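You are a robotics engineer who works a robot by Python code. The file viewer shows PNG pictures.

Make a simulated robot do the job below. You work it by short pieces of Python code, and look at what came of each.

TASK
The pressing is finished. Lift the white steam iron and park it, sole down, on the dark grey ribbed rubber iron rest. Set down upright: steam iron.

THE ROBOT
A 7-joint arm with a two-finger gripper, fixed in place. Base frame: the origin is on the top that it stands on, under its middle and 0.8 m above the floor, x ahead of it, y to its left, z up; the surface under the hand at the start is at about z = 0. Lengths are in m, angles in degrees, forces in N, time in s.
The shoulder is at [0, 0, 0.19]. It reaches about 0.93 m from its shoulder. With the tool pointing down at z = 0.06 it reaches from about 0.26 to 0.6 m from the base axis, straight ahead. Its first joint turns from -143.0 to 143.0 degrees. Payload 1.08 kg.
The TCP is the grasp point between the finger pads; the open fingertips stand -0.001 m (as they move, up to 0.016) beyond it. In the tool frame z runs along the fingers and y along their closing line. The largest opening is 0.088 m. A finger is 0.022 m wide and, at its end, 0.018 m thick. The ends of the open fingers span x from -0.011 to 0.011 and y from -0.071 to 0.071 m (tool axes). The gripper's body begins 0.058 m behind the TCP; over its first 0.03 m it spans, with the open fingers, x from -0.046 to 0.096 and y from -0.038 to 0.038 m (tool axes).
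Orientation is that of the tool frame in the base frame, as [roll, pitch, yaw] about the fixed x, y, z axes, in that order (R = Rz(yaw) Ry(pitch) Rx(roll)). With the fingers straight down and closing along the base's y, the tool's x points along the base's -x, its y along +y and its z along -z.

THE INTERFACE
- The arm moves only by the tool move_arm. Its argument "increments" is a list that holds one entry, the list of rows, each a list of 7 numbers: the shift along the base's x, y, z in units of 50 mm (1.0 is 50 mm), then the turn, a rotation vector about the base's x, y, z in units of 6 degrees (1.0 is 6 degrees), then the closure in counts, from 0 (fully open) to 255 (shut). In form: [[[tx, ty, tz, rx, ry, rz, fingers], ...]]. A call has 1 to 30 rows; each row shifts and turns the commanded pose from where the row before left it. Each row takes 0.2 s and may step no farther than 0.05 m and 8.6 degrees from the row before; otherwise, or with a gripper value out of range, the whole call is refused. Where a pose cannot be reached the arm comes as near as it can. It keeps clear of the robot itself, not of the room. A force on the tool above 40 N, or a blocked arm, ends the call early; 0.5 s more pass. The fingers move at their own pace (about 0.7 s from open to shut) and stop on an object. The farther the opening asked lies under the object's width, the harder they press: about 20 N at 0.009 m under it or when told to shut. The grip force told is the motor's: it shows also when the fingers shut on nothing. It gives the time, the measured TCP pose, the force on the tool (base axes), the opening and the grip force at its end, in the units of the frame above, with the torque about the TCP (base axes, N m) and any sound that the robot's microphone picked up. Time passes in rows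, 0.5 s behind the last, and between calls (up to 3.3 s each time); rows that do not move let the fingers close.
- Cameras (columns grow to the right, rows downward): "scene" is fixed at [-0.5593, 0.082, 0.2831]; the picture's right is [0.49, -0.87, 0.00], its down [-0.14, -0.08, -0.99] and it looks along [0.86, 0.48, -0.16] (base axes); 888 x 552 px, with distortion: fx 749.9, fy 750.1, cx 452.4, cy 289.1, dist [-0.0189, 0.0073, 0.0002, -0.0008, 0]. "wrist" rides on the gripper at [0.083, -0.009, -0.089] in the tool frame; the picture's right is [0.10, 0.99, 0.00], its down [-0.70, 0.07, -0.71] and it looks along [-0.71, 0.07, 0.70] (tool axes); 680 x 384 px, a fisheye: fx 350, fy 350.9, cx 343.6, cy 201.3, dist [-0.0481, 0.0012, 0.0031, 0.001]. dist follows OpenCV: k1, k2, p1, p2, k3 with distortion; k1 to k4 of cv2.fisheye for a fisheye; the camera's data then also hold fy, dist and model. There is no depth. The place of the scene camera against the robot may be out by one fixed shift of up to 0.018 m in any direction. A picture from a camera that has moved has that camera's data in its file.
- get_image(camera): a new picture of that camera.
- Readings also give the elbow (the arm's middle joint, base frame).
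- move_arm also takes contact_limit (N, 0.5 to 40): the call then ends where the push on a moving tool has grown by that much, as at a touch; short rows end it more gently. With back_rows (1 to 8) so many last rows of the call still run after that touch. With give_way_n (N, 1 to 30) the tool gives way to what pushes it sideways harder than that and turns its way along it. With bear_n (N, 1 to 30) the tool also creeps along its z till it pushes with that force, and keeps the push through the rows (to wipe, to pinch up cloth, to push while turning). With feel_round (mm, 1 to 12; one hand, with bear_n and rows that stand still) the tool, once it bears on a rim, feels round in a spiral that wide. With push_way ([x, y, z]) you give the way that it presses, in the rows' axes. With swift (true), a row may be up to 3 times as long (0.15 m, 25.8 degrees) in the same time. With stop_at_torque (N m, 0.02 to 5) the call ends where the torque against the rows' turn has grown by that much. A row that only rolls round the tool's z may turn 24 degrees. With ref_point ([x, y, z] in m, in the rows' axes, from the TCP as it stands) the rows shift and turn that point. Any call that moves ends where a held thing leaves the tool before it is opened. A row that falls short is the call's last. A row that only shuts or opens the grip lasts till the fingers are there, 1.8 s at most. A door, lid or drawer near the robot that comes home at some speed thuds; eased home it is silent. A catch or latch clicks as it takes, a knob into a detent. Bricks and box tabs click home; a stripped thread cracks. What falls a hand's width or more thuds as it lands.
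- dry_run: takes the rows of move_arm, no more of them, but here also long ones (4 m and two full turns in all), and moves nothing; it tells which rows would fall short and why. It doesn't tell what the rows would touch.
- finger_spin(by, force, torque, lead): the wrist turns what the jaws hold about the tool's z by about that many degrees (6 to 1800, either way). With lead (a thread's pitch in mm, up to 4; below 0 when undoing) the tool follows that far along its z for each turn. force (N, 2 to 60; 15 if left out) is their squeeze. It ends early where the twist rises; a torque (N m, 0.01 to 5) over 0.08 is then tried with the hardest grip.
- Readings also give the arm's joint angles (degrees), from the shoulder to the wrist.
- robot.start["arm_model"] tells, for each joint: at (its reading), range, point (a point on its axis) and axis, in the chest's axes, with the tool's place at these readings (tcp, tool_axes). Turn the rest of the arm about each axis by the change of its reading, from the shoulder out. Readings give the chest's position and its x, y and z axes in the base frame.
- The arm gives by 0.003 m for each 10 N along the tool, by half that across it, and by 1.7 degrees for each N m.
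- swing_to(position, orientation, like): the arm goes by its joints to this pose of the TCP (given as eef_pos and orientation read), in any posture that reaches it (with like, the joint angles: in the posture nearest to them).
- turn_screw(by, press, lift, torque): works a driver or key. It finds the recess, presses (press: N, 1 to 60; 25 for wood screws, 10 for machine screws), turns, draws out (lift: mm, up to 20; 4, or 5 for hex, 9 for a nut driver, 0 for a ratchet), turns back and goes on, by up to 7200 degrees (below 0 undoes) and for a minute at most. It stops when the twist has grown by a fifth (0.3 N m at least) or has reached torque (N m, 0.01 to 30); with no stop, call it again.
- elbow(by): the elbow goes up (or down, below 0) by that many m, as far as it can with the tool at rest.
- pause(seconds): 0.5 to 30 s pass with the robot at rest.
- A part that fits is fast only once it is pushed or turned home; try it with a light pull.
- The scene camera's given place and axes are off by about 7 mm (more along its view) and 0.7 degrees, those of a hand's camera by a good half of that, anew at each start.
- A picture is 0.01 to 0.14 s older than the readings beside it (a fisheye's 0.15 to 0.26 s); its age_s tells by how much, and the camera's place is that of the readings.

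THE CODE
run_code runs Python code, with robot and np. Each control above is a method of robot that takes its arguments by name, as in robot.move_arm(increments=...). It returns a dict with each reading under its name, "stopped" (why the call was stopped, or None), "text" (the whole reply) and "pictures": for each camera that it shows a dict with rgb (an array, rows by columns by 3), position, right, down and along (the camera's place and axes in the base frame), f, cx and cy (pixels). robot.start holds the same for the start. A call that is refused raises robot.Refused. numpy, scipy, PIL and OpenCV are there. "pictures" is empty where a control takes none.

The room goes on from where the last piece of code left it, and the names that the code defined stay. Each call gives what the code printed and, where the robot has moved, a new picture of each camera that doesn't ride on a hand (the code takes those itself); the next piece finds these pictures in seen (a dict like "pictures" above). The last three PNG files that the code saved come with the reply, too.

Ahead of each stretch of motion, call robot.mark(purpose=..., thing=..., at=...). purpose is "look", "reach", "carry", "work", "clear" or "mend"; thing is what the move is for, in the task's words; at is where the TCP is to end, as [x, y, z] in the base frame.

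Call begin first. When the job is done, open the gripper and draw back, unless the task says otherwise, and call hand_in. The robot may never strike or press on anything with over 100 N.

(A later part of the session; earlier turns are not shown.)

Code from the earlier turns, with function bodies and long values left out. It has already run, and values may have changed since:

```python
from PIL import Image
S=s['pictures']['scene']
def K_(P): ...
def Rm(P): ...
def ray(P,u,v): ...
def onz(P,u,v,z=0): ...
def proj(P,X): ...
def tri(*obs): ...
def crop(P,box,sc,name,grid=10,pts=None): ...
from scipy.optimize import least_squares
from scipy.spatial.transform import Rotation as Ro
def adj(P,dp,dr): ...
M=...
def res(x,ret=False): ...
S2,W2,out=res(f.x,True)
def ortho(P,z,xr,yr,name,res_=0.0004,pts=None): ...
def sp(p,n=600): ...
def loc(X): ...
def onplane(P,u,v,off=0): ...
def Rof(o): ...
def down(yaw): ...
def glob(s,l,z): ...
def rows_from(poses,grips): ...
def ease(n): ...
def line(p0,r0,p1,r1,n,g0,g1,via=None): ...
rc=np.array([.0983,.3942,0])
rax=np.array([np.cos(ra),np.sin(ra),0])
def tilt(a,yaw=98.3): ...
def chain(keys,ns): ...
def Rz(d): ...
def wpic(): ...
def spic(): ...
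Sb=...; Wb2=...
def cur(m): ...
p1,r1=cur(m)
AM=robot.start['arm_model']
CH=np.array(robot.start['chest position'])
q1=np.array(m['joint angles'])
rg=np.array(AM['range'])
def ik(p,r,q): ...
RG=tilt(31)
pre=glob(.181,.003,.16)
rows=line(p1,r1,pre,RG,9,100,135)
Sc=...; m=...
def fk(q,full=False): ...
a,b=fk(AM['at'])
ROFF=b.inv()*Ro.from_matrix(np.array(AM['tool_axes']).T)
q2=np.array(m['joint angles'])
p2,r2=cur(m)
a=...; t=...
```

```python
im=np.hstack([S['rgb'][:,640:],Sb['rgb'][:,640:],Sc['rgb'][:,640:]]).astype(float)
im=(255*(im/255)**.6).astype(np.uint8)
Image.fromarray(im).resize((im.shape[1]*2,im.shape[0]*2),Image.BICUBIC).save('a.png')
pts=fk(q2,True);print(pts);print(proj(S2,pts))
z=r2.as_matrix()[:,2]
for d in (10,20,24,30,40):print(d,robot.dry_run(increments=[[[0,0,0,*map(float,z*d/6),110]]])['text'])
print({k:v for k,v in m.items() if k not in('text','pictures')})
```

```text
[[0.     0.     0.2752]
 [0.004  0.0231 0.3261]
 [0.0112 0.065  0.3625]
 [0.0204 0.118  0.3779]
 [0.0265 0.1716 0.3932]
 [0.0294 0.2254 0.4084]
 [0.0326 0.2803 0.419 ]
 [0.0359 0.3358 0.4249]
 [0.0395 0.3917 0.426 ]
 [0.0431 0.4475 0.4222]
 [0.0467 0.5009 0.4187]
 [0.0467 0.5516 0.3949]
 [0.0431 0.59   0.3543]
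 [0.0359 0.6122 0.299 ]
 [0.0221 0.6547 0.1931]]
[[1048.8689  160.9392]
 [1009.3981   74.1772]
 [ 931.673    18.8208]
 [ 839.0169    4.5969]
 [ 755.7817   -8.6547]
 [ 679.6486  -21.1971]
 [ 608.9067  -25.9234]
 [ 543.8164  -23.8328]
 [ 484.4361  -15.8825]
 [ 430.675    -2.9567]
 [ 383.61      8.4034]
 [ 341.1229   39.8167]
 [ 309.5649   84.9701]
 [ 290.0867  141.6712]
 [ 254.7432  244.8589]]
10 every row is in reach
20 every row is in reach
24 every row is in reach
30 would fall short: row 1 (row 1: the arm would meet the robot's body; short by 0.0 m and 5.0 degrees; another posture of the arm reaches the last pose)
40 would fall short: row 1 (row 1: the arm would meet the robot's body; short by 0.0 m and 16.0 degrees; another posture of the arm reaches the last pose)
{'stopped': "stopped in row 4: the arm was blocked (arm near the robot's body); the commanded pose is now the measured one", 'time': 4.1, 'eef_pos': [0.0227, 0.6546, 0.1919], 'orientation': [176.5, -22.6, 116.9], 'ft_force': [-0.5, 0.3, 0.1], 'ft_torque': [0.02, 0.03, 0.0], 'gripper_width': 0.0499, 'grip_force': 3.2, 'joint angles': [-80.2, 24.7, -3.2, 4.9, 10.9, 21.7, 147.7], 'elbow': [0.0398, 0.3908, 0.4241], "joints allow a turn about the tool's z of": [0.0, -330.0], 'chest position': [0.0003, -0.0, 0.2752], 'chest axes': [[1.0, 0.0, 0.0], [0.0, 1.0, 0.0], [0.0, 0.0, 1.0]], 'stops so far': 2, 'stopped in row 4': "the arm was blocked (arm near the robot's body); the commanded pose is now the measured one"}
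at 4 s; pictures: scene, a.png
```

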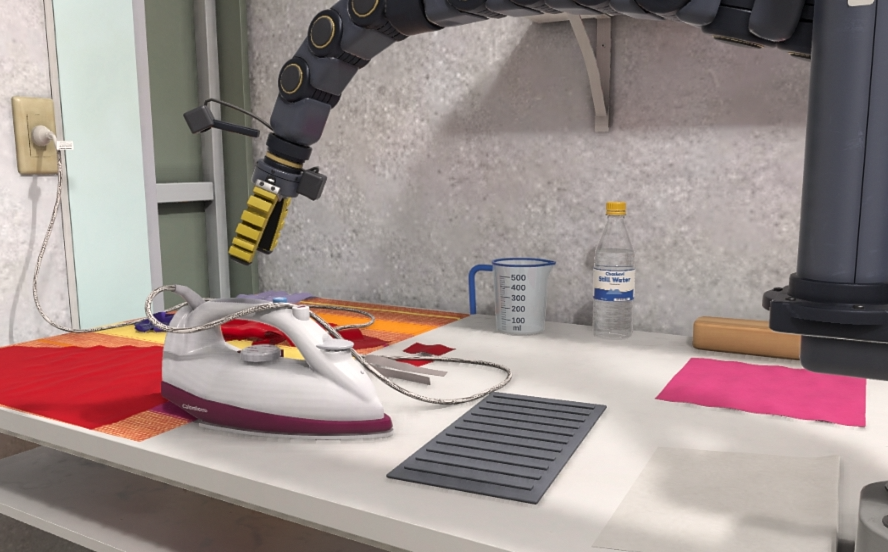

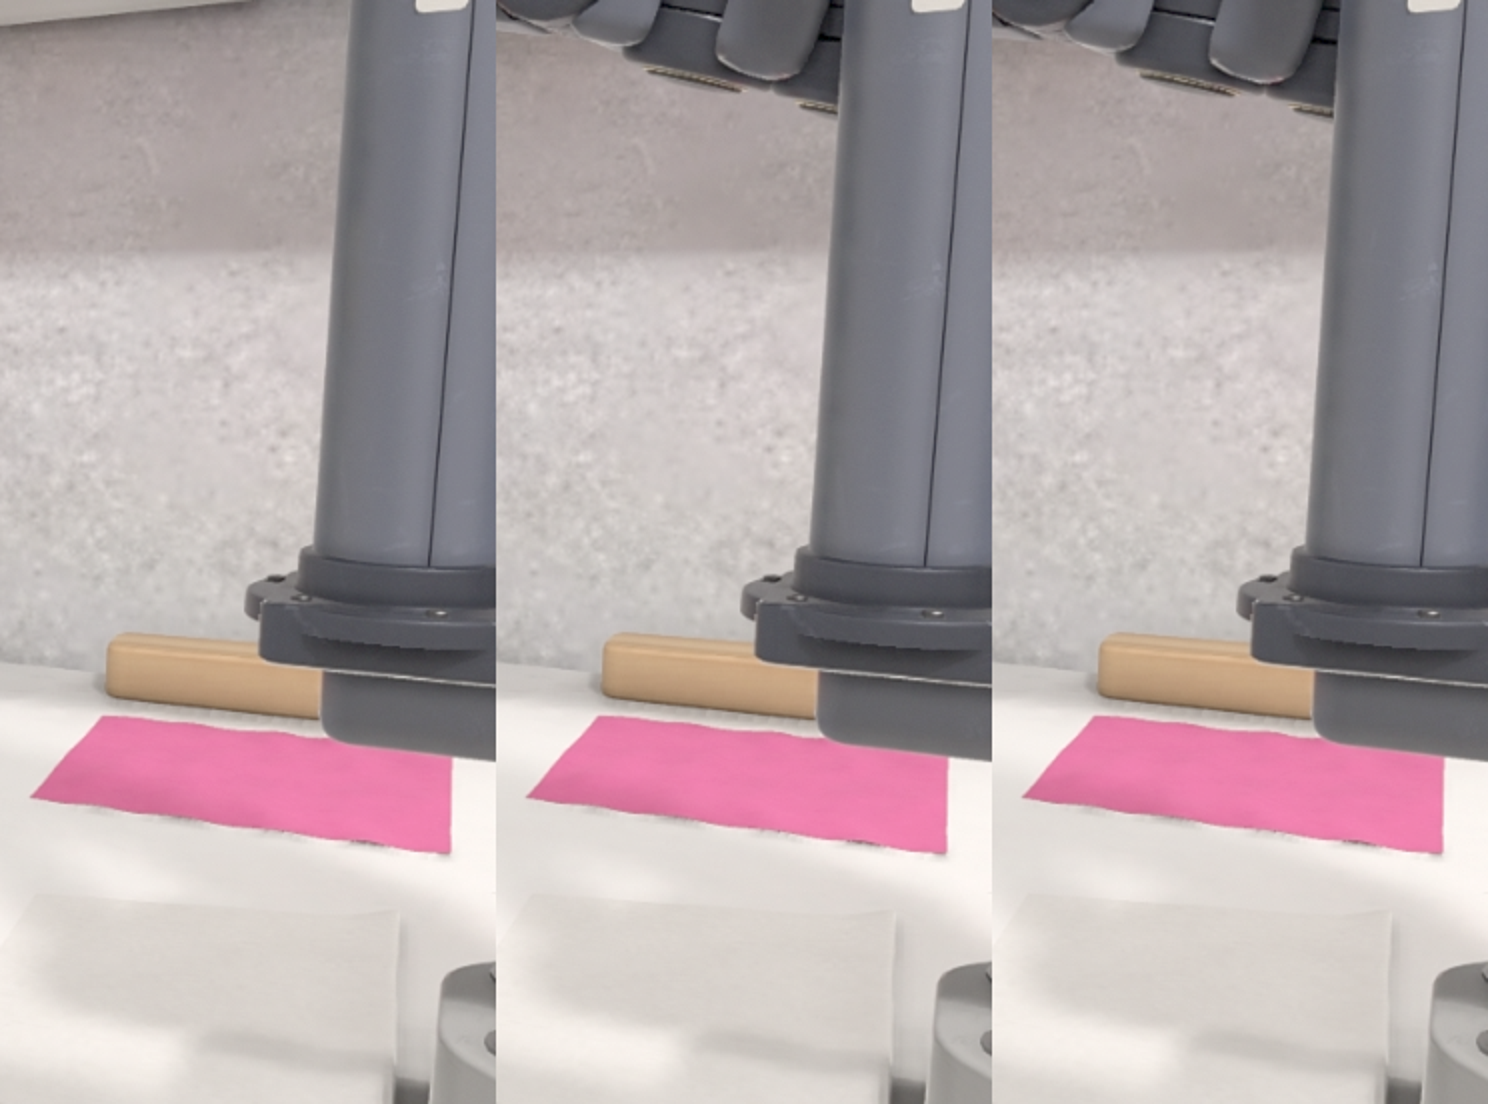

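```python
def ik1(p,r,q,q1v):
    def e(x):
        a,b=fk(np.r_[q1v,x]);return np.r_[(a-p)*1000,(b*r.inv()).as_rotvec()*300,(x-q[1:])*.001]
    f=least_squares(e,q[1:],bounds=(rg[1:,0],rg[1:,1]));return np.r_[q1v,f.x],np.linalg.norm(f.fun[:6])
def mastd(q,c=(-.08,.088)):
    P=fk(q,True)[:7,:2];P=np.vstack([a+(b-a)*t for a,b in zip(P[:-1],P[1:]) for t in np.linspace(0,1,8)]);return np.linalg.norm(P-c,axis=1).min()
print(mastd(AM['at']),mastd(q1),mastd(q2))
for a in (31,):
  r=tilt(a);q=q2.copy()
  for q1v in (-80,-77,-74,-71,-68,-65):
    q,e=ik1(glob(.181,.003,.16),r,q,q1v);print(a,q.round(1),round(e,2),'mast',round(mastd(q),4),'elbow',fk(q,True)[8])
    qq=q.copy();r2_=Rz(87.9)*r
    keys=[(glob(.181,.003,.16),r),(glob(.185,.003,.125),r),(glob(.168,.003,.106),r),(glob(.165,.003,.15),r),(rc-rax*.05+[0,0,.15],r2_),(rc-rax*.05+[0,0,.113],r2_)]
    for i,(p,rr) in enumerate(chain(keys,[3,3,3,12,3])):
        qq,e=ik(p,rr,qq)
        if i in(3,6,9,15,24):print('     ',i,qq.round(1),round(e,1),round(mastd(qq),4))
```

```text
0.09998205344248148 0.09470484291556273 0.09381247890874321
31 [-80.   25.8  -3.9   6.2   9.4  15.9 165.4] 0.0 mast 0.0941 elbow [0.0356 0.3972 0.3977]
      3 [-80.1  27.5  -3.9   5.4   8.8  15.1 165.4] 0.0 0.0939
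      6 [-78.9  26.3  -4.7   8.5  11.5  12.2 162.8] 0.0 0.0955
      9 [-78.9  24.3  -4.6   9.1  12.1  13.4 163. ] 0.0 0.0954
      15 [-83.9  17.9   9.8  19.1  27.3  14.5  85.5] 0.0 0.089
      24 [-78.4  17.   13.1  22.7  10.4  18.2  46.5] 0.0 0.0961
31 [-77.   25.9  -6.    5.9   9.5  16.  166.7] 0.0 mast 0.0977 elbow [0.0384 0.3966 0.3961]
      3 [-77.2  27.7  -5.9   5.1   8.4  15.3 166.8] 0.0 0.0975
      6 [-75.8  26.5  -6.9   8.3  11.3  12.3 164.5] 0.0 0.0992
      9 [-75.7  24.4  -6.9   8.9  12.7  13.5 164.4] 0.0 0.0992
      15 [-79.7  18.    5.9  19.3  33.8  14.5  83.4] 0.0 0.0945
      24 [-74.8  17.1   9.1  23.   17.4  18.2  43.5] 0.0 0.1003
31 [-74.   26.1  -8.1   5.5   9.5  16.3 168.2] 0.0 mast 0.1012 elbow [0.0413 0.3958 0.3938]
      3 [-74.4  27.9  -7.9   4.7   7.9  15.6 168.4] 0.0 0.1007
      6 [-72.7  26.7  -9.1   7.9  11.   12.5 166.3] 0.0 0.1026
      9 [-72.4  24.6  -9.2   8.5  13.   13.7 165.9] 0.0 0.1028
      15 [-70.7  17.9  -2.8  19.5  47.2  15.1  79.9] 0.0 0.1046
      24 [-66.8  17.2  -0.3  23.3  33.2  18.8  37.2] 0.0 0.1082
31 [-71.   26.4 -10.1   4.9   9.2  16.6 169.7] 0.0 mast 0.1043 elbow [0.0444 0.3948 0.3906]
      3 [-71.6  28.2  -9.7   4.2   7.1  15.9 169.9] 0.0 0.1036
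      6 [-69.6  26.9 -11.2   7.4  10.3  12.8 168.1] 0.0 0.1057
      9 [-69.1  24.8 -11.6   7.9  13.   14.1 167.6] 0.0 0.1061
      15 [-26.8  17.  -36.   11.7  76.3  19.2  93.6] 0.0 0.1189
      24 [-31.3  14.1 -36.   18.7  81.6  26.1  34.3] 0.0 0.1189
31 [-68.   26.8 -12.2   4.2   8.5  17.1 171.3] 0.0 mast 0.1071 elbow [0.0478 0.3937 0.3865]
      3 [-68.9  28.6 -11.6   3.5   6.2  16.4 171.4] 0.0 0.1063
      6 [-66.5  27.2 -13.3   6.7   9.4  13.3 170. ] 0.0 0.1085
      9 [-65.6  25.1 -13.9   7.2  12.7  14.5 169.4] 0.0 0.1092
      15 [-26.8  17.  -36.   11.7  76.3  19.2  93.6] 0.0 0.1189
      24 [-31.3  14.1 -36.   18.7  81.6  26.1  34.3] 0.0 0.1189
31 [-65.   27.1 -14.    3.7   8.4  17.4 172. ] 2.29 mast 0.1097 elbow [0.0524 0.3918 0.3831]
      3 [-68.   28.8 -12.2   3.2   5.7  16.6 172. ] 0.0 0.1072
      6 [-65.4  27.4 -14.    6.5   8.9  13.4 170.8] 0.0 0.1094
      9 [-64.4  25.3 -14.8   6.9  12.4  14.7 170.2] 0.0 0.1102
      15 [-26.8  17.  -36.   11.7  76.3  19.2  93.6] 0.0 0.1189
      24 [-31.3  14.1 -36.   18.7  81.6  26.1  34.3] 0.0 0.1189
at 4 s; pictures: none, as the robot has not moved
```

```python
RG=tilt(32);pre=glob(.18,.0035,.168)
qs,e=ik1(pre,RG,np.array([-74,26.1,-8.1,5.5,9.5,16.3,168.]),-73.);print(qs,e)
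print([loc(fk(q2+(qs-q2)*t)[0]) for t in np.linspace(0,1,6)])
robot.mark(purpose='reach',thing='white steam iron',at=[float(v) for v in pre])
try:
    m=robot.swing_to(position=[float(v) for v in pre],orientation=[float(v) for v in RG.as_euler('xyz',degrees=True)],like=[float(v) for v in qs]);print(m['text'])
    Wd,Wd2=wpic();Sd,Sd2=spic()
    pts=[glob(s_,l_,.121) for s_ in (.15,.16,.17,.18,.19) for l_ in (-.0115,.0035,.0185)]
    crop(Wd2,(140,0,540,384),3,'a.png',grid=20,pts=pts);crop(Sd2,(120,150,420,445),4,'b.png',pts=[m['eef_pos']])
except robot.Refused as ex:print(ex)
```

```text
[-73.      25.467   -8.7362   6.1528  10.7647  15.6434 167.7155] 9.295854626945136e-07
[array([ 0.153 , -0.0049,  0.1931]), array([ 0.1591, -0.0027,  0.1878]), array([ 0.1649, -0.0008,  0.1826]), array([0.1703, 0.0009, 0.1776]), array([0.1753, 0.0024, 0.1727]), array([0.18  , 0.0035, 0.168 ])]
time: 4.9
eef_pos: [0.0222, 0.6572, 0.193]
orientation: [176.6, -22.9, 116.6]
ft_force: [0.2, 0.5, 0.1]
ft_torque: [0.01, 0.01, 0.01]
gripper_width: 0.0499
grip_force: 3.3
joint angles: [-80.1, 24.7, -3.2, 5.0, 11.0, 21.5, 147.9]
elbow: [0.0377, 0.3913, 0.4261]
chest position: [0.0003, -0.0, 0.2752]
chest axes: [[1.0, 0.0, 0.0], [0.0, 1.0, 0.0], [0.0, 0.0, 1.0]]
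stops so far: 3
stopped: the arm was blocked (arm near the robot's body); the commanded pose is now the measured one
at 5 s; pictures: scene, a.png, b.png
```

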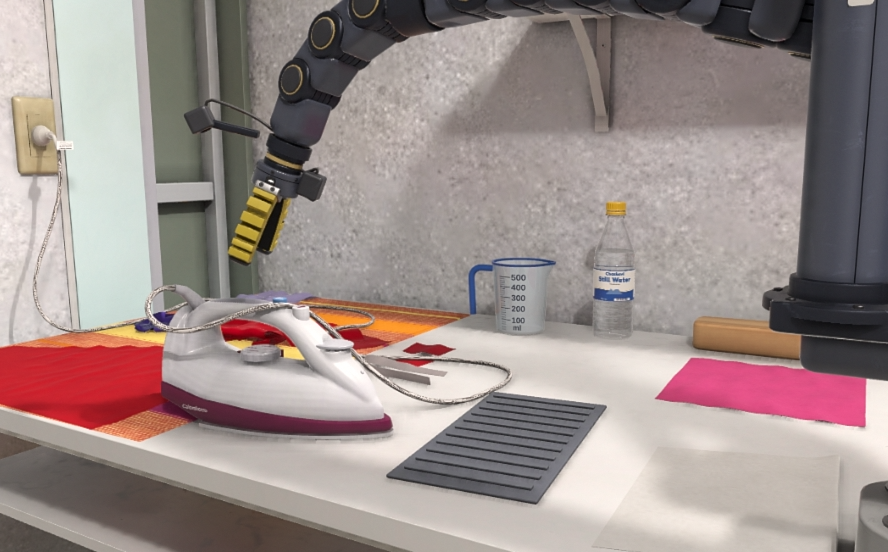

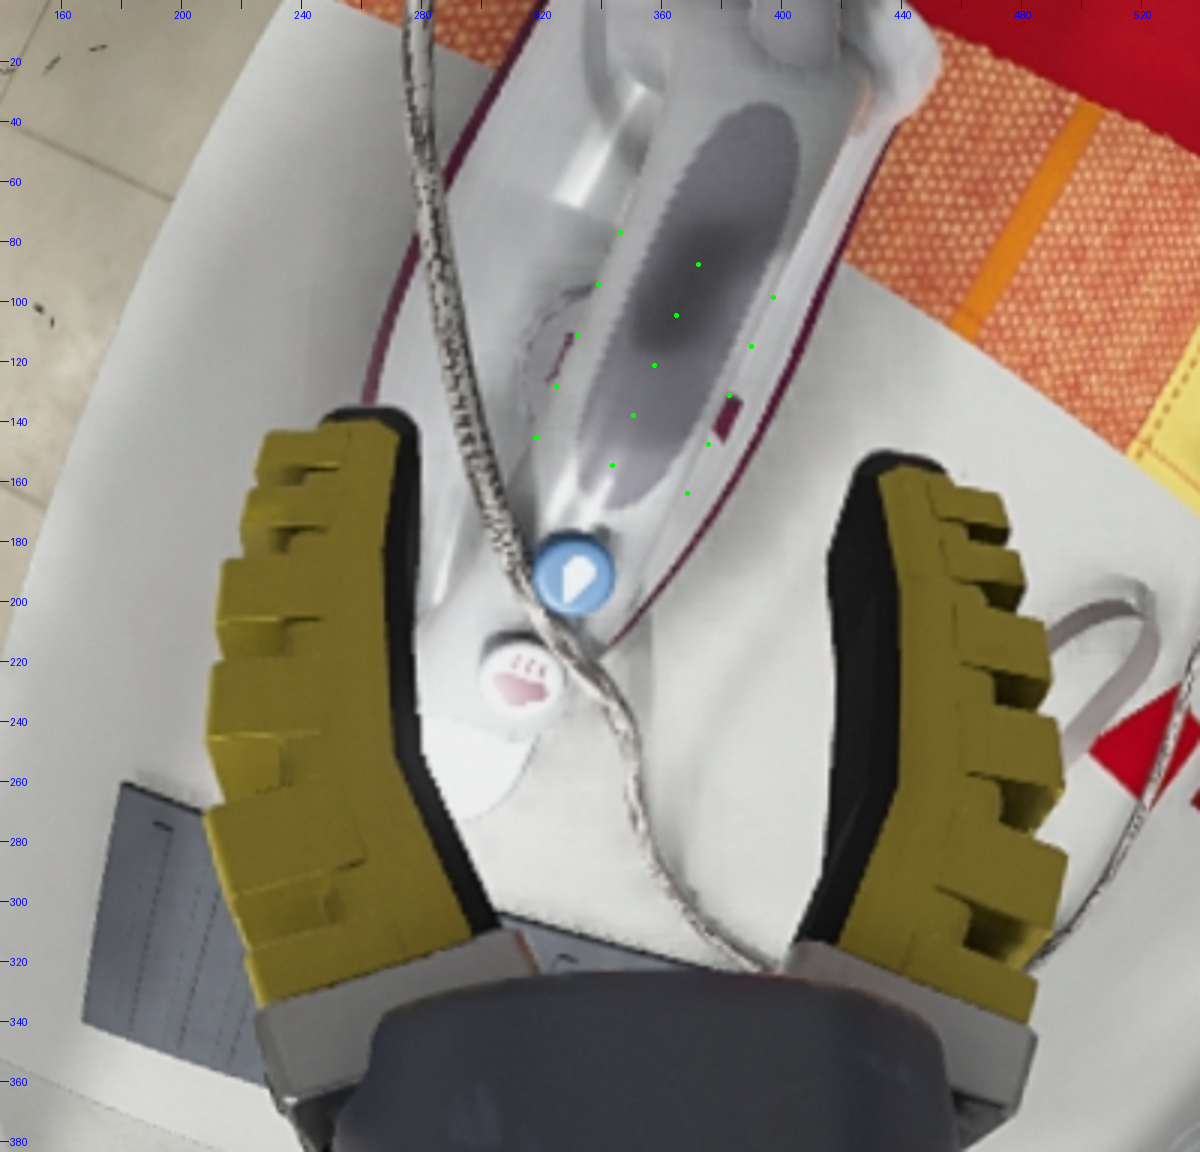

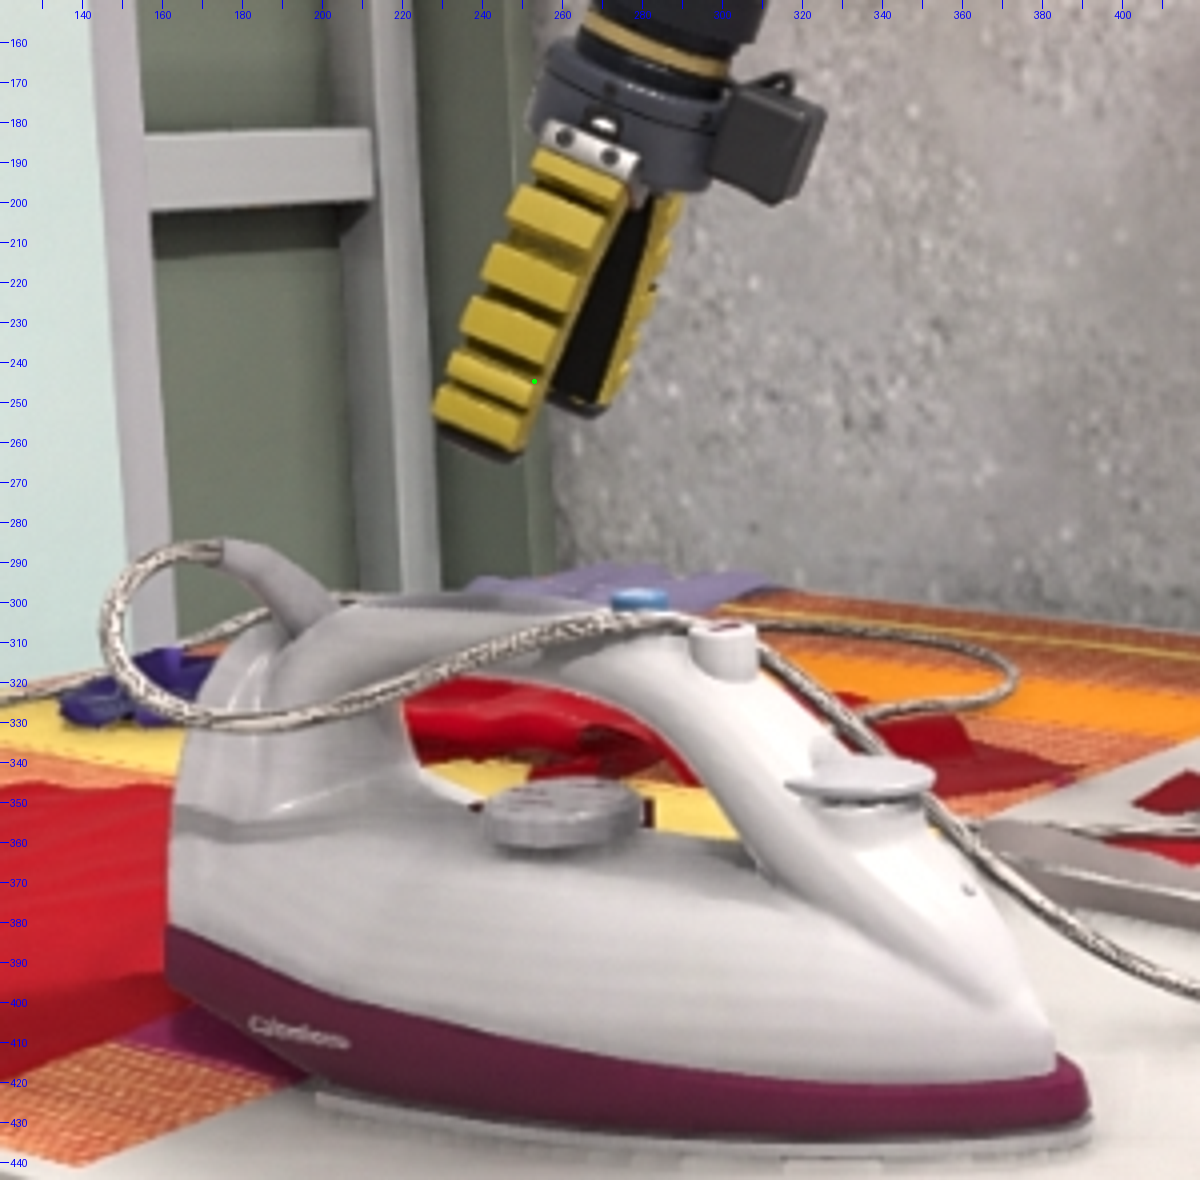

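```python
p3,r3=cur(m);q3=np.array(m['joint angles']);p3,r3=fk(q3)
q=q3.copy()
for q1v in (-88,-84,-80,-77,-74,-71,-68,-65):
    q,e=ik1(p3,r3,q,q1v);qq=q.copy()
    for p,rr in chain([(p3,r3),(pre,RG)],[8]):qq,_=ik(p,rr,qq)
    print(q.round(1),round(e,2),'elbow',fk(q,True)[8],'-> at pre',qq.round(1))
```

```text
[-88.   24.6   2.2   5.1   8.9  21.6 145.3] 0.0 elbow [0.0331 0.3923 0.4261] -> at pre [-91.6  25.1   4.4   6.9   8.4  15.4 160.1]
[-84.   24.6  -0.5   5.2  10.   21.5 146.6] 0.0 elbow [0.0367 0.3921 0.4263] -> at pre [-87.6  25.    1.6   7.1   9.2  15.2 161.5]
[-80.   24.7  -3.3   5.   11.   21.5 147.9] 0.0 elbow [0.0403 0.3917 0.4253] -> at pre [-83.7  25.   -1.2   7.1   9.8  15.1 163. ]
[-77.   24.8  -5.3   4.7  11.7  21.6 149. ] 0.0 elbow [0.0431 0.3912 0.4238] -> at pre [-80.9  25.1  -3.2   7.   10.3  15.2 164.1]
[-74.   25.   -7.3   4.3  12.1  21.9 150.2] 0.0 elbow [0.046  0.3907 0.4215] -> at pre [-78.   25.2  -5.2   6.8  10.6  15.3 165.4]
[-71.   25.3  -9.4   3.7  12.4  22.2 151.5] 0.0 elbow [0.0492 0.39   0.4183] -> at pre [-75.2  25.3  -7.2   6.5  10.8  15.5 166.6]
[-68.   25.7 -11.3   3.   12.3  22.7 152.9] 0.0 elbow [0.0526 0.3892 0.414 ] -> at pre [-72.4  25.5  -9.2   6.1  10.7  15.7 168. ]
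[-65.   26.3 -13.3   2.   11.8  23.3 154.5] 0.0 elbow [0.0564 0.3884 0.4083] -> at pre [-69.4  25.8 -11.2   5.5  10.5  16.1 169.6]
at 5 s; pictures: none, as the robot has not moved
```

```python
robot.mark(purpose='mend',thing='white steam iron',at=[float(v) for v in p3])
try:
    m=robot.elbow(by=-0.01);print(m['text'])
except robot.Refused as ex:print(ex)
```

```text
time: 5.7
eef_pos: [0.0222, 0.6572, 0.1929]
orientation: [176.5, -22.9, 116.6]
ft_force: [-0.1, -0.4, 0.4]
ft_torque: [-0.01, -0.05, 0.01]
gripper_width: 0.0499
grip_force: 3.0
joint angles: [-74.6, 25.0, -7.0, 4.3, 12.0, 21.9, 150.1]
elbow: [0.0462, 0.3907, 0.4223]
chest position: [0.0003, -0.0, 0.2752]
chest axes: [[1.0, 0.0, 0.0], [0.0, 1.0, 0.0], [0.0, 0.0, 1.0]]
stops so far: 3
at 6 s; pictures: scene
```

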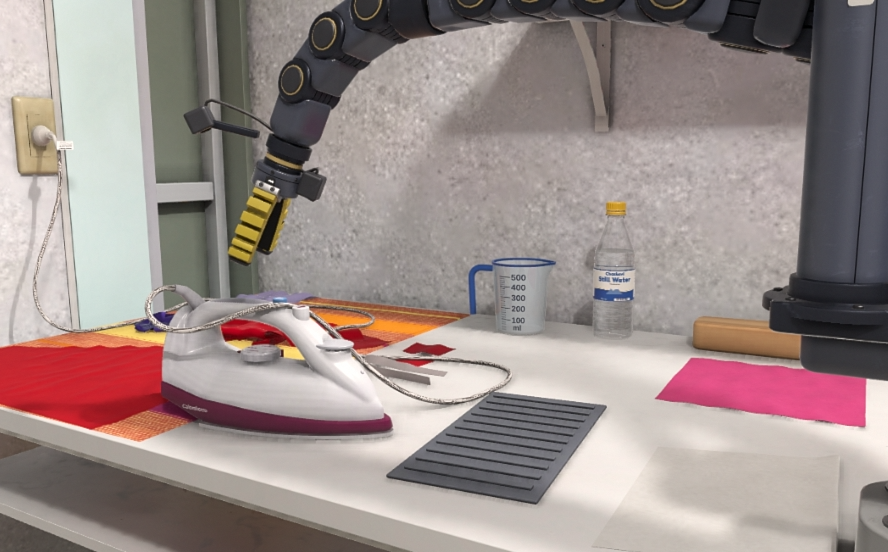

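```python
qs,e=ik1(pre,RG,qs,-72.);print(qs,e)
robot.mark(purpose='reach',thing='white steam iron',at=[float(v) for v in pre])
try:
    m=robot.swing_to(position=[float(v) for v in pre],orientation=[float(v) for v in RG.as_euler('xyz',degrees=True)],like=[float(v) for v in qs]);print(m['text'])
    Wd,Wd2=wpic();Sd,Sd2=spic()
    pts=[glob(s_,l_,.121) for s_ in (.15,.16,.17,.18,.19) for l_ in (-.0115,.0035,.0185)]
    crop(Wd2,(140,0,540,384),3,'a.png',grid=20,pts=pts);crop(Sd2,(120,150,420,445),4,'b.png',pts=[m['eef_pos']])
    print(loc(cur(m)[0]))
except robot.Refused as ex:print(ex)
```

```text
[-72.      25.5486  -9.4213   5.984   10.7198  15.7458 168.2159] 3.207212791465511e-07
time: 6.8
eef_pos: [0.0266, 0.6825, 0.1686]
orientation: [-179.9, -32.0, 98.4]
ft_force: [-0.3, 0.8, -0.3]
ft_torque: [0.0, -0.01, 0.0]
gripper_width: 0.0499
grip_force: 3.2
joint angles: [-73.7, 25.3, -8.3, 6.5, 11.2, 15.4, 167.0]
elbow: [0.0443, 0.3965, 0.401]
chest position: [0.0003, -0.0, 0.2752]
chest axes: [[1.0, 0.0, 0.0], [0.0, 1.0, 0.0], [0.0, 0.0, 1.0]]
stops so far: 3
[0.1799 0.0036 0.1686]
at 7 s; pictures: scene, a.png, b.png
```

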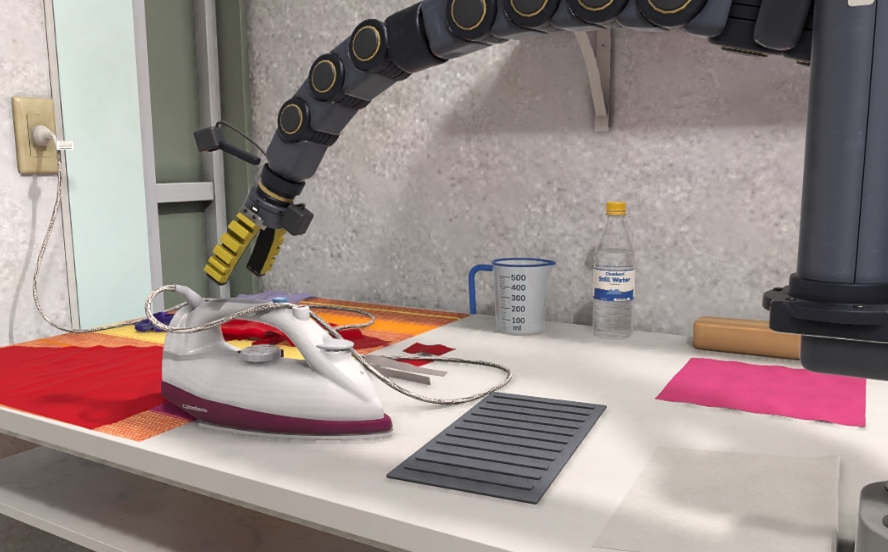

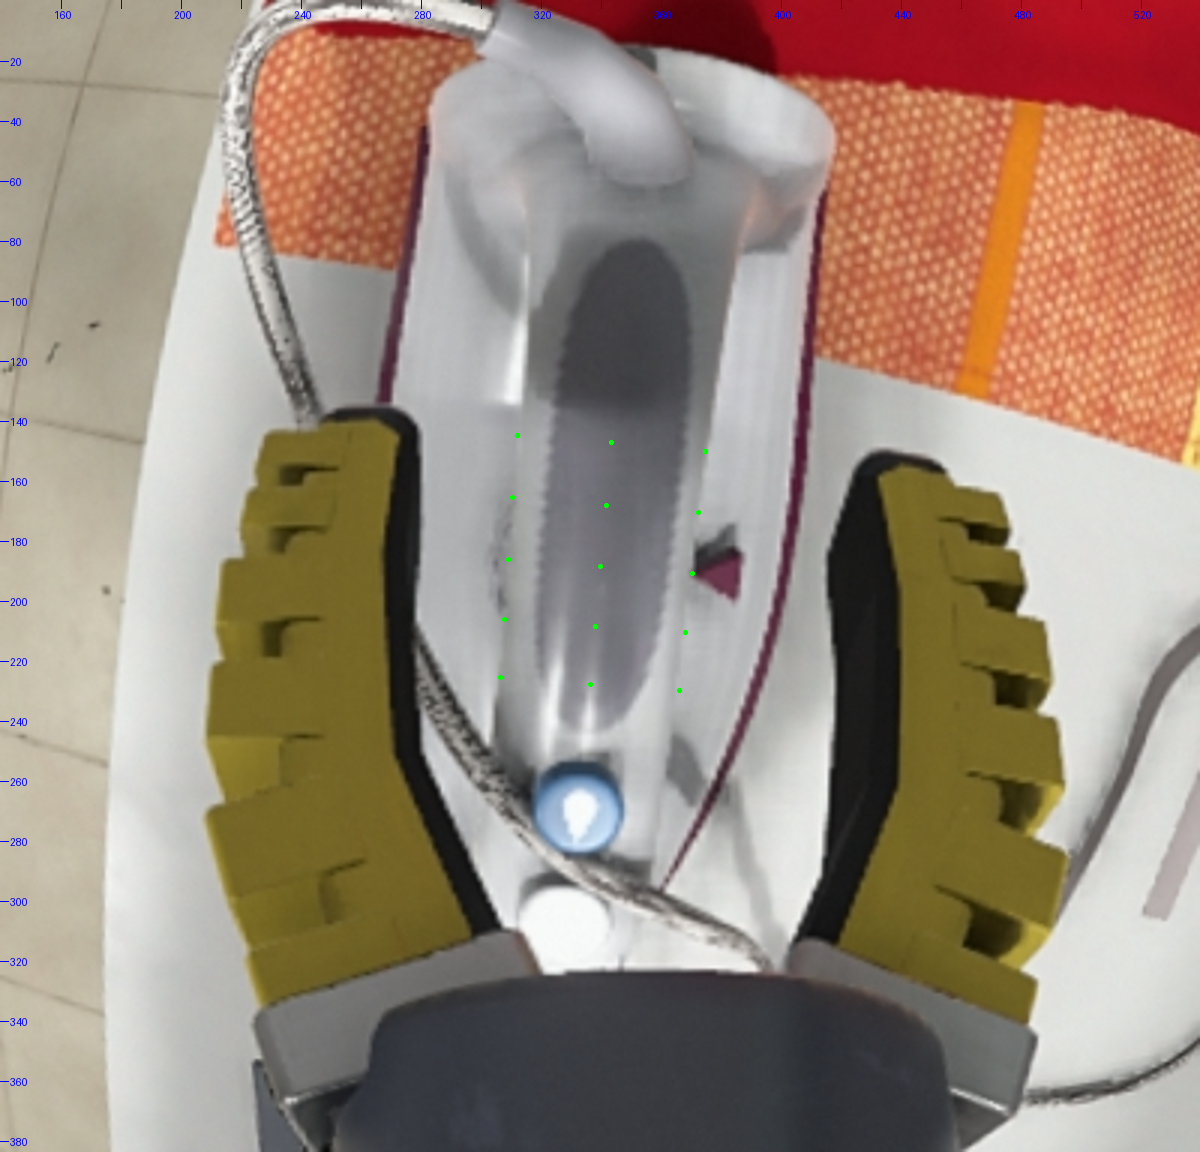

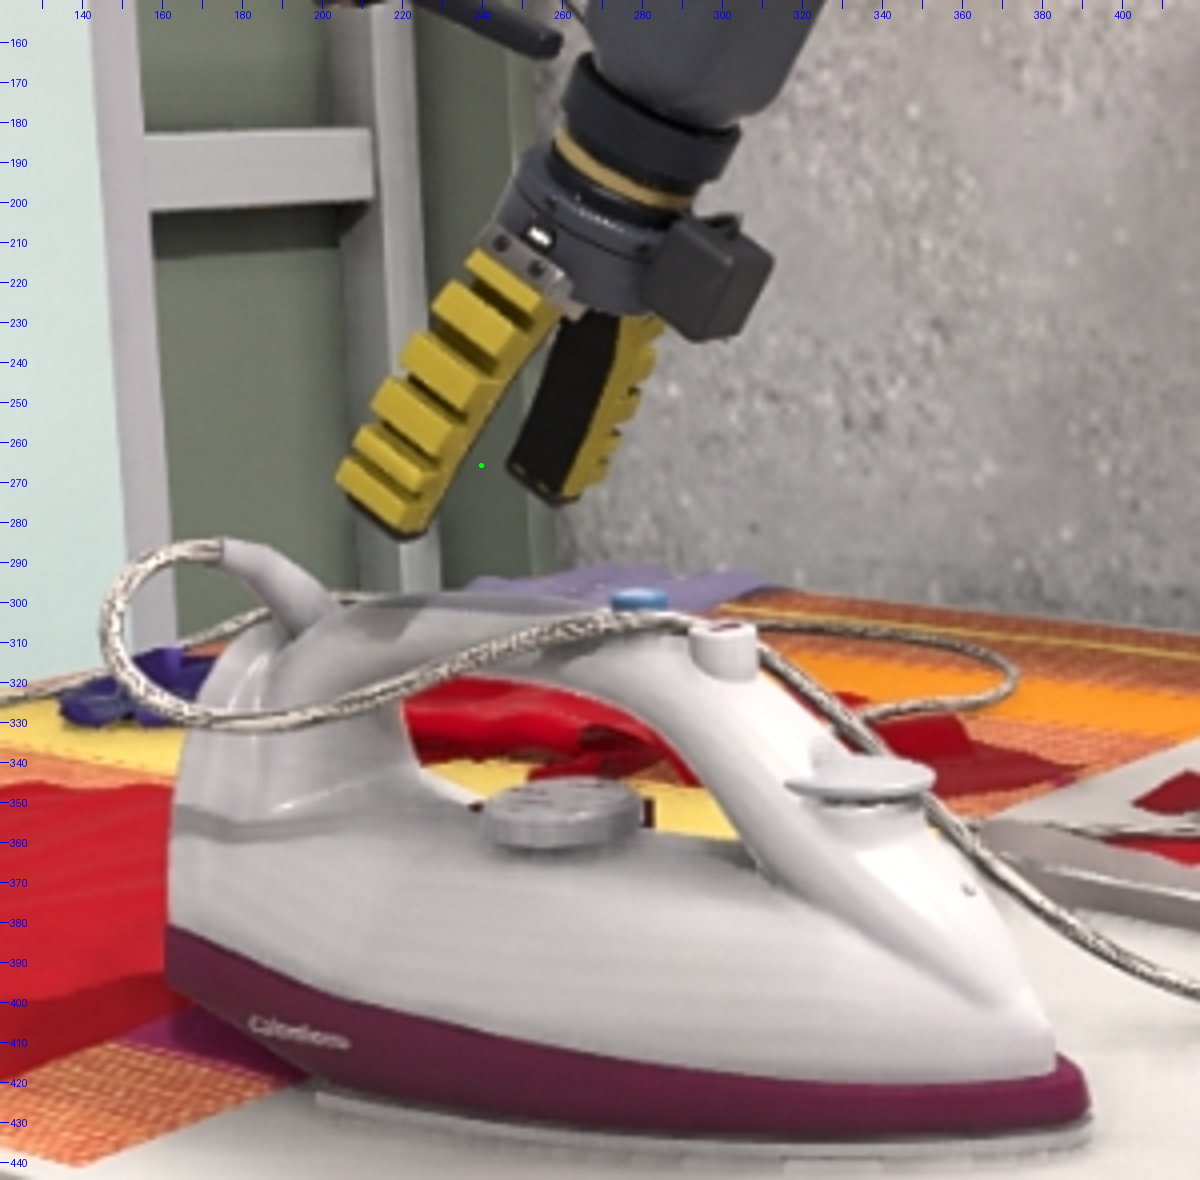

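```python
def bez(ctrl,t):
    c=[np.array(x,float) for x in ctrl]
    while len(c)>1:c=[a+(b-a)*t for a,b in zip(c[:-1],c[1:])]
    return c[0]
G=glob(.169,.0035,.106)
ctrl=[pre,glob(.187,.005,.13),glob(.187,.0045,.11),G]
P=[(bez(ctrl,t),RG) for t in np.linspace(0,1,13)]
rows=rows_from(P,[141]*12)
print(robot.dry_run(increments=[rows])['text'])
robot.mark(purpose='reach',thing='white steam iron',at=[float(v) for v in G])
m=robot.move_arm(increments=[rows],contact_limit=7);print(m['text']);print(loc(cur(m)[0]))
We,We2=wpic();Se,Se2=spic()
crop(We2,(140,0,540,384),3,'a.png',grid=20);crop(Se2,(120,200,420,445),5,'b.png',pts=[m['eef_pos']])
```

```text
every row is in reach
time: 10.3
eef_pos: [0.0278, 0.6703, 0.1064]
orientation: [-179.9, -32.0, 98.4]
ft_force: [0.4, 0.1, 0.3]
ft_torque: [0.0, -0.01, 0.01]
gripper_width: 0.0409
grip_force: 3.4
joint angles: [-80.5, 26.0, -3.4, 9.2, 12.9, 11.3, 160.5]
elbow: [0.0362, 0.3953, 0.3734]
joints allow a turn about the tool's z of: [0.0, -350.0]
chest position: [0.0003, -0.0, 0.2752]
chest axes: [[1.0, 0.0, 0.0], [0.0, 1.0, 0.0], [0.0, 0.0, 1.0]]
stops so far: 3
[0.1676 0.003  0.1064]
at 10 s; pictures: scene, a.png, b.png
```

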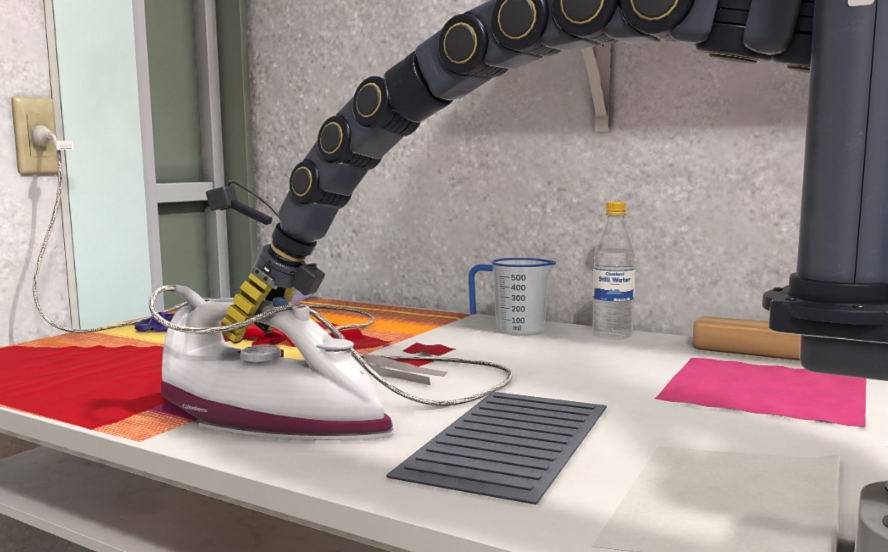

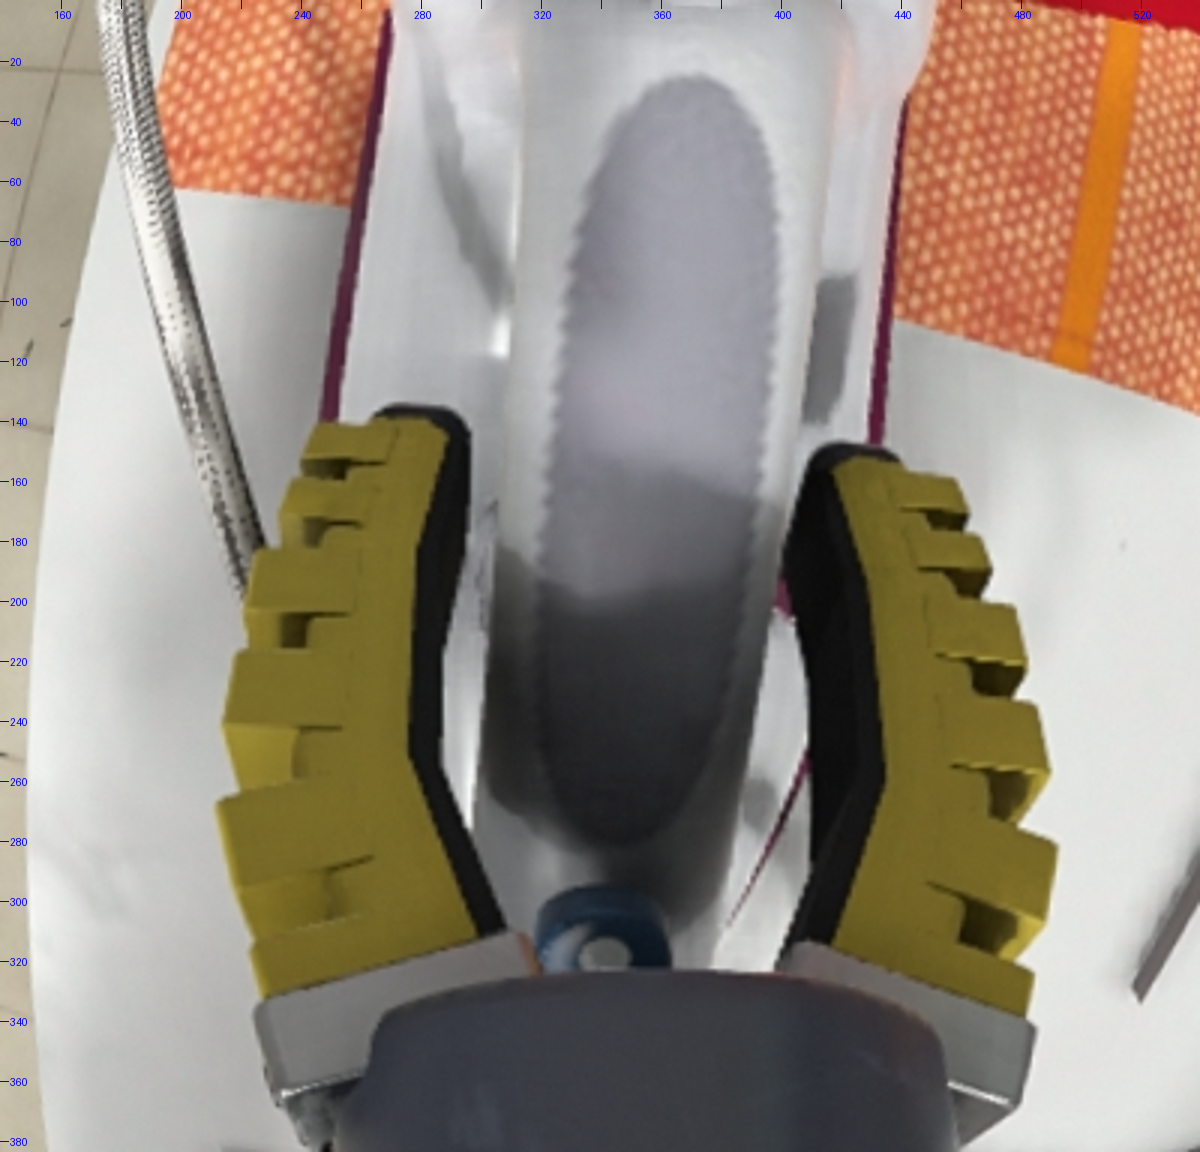

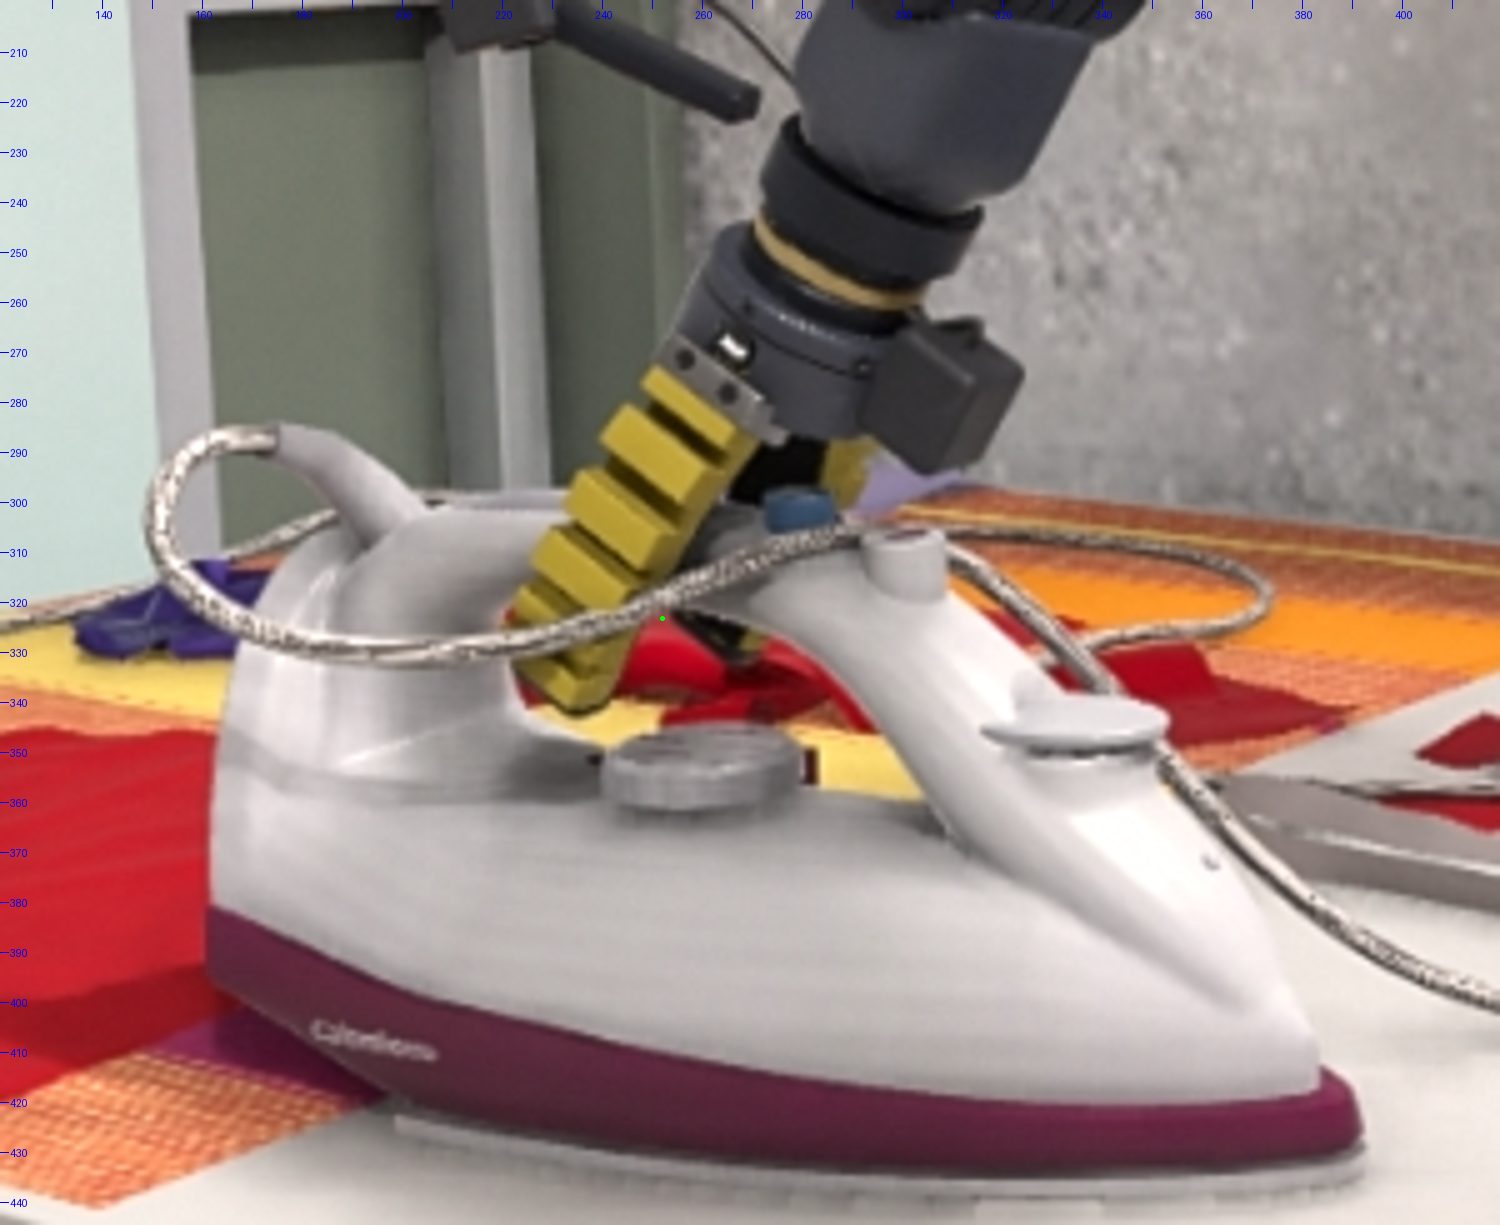

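```python
robot.mark(purpose='reach',thing='white steam iron',at=[float(v) for v in G])
m=robot.move_arm(increments=[[[0,0,0,0,0,0,255]]*2]);print(m['text']);print(loc(cur(m)[0]))
Wf,Wf2=wpic();Sf,Sf2=spic();mg=m
crop(Wf2,(140,0,540,384),3,'a.png',grid=20);crop(Sf2,(120,200,420,445),5,'b.png',pts=[m['eef_pos']])
```

```text
time: 11.0
eef_pos: [0.0288, 0.6707, 0.1039]
orientation: [-179.9, -31.9, 98.2]
ft_force: [-0.5, 1.3, 0.3]
mean force: [-0.83, 1.48, -0.01]
ft_torque: [-0.01, 0.01, -0.05]
gripper_width: 0.0198
grip_force: 15.3
joint angles: [-80.6, 26.2, -3.4, 9.1, 12.8, 11.4, 160.6]
elbow: [0.0374, 0.3979, 0.3727]
joints allow a turn about the tool's z of: [0.0, -350.0]
chest position: [0.0003, -0.0, 0.2752]
chest axes: [[1.0, 0.0, 0.0], [0.0, 1.0, -0.0001], [0.0, 0.0001, 1.0]]
stops so far: 3
[0.1679 0.0041 0.1039]
at 11 s; pictures: scene, a.png, b.png
```

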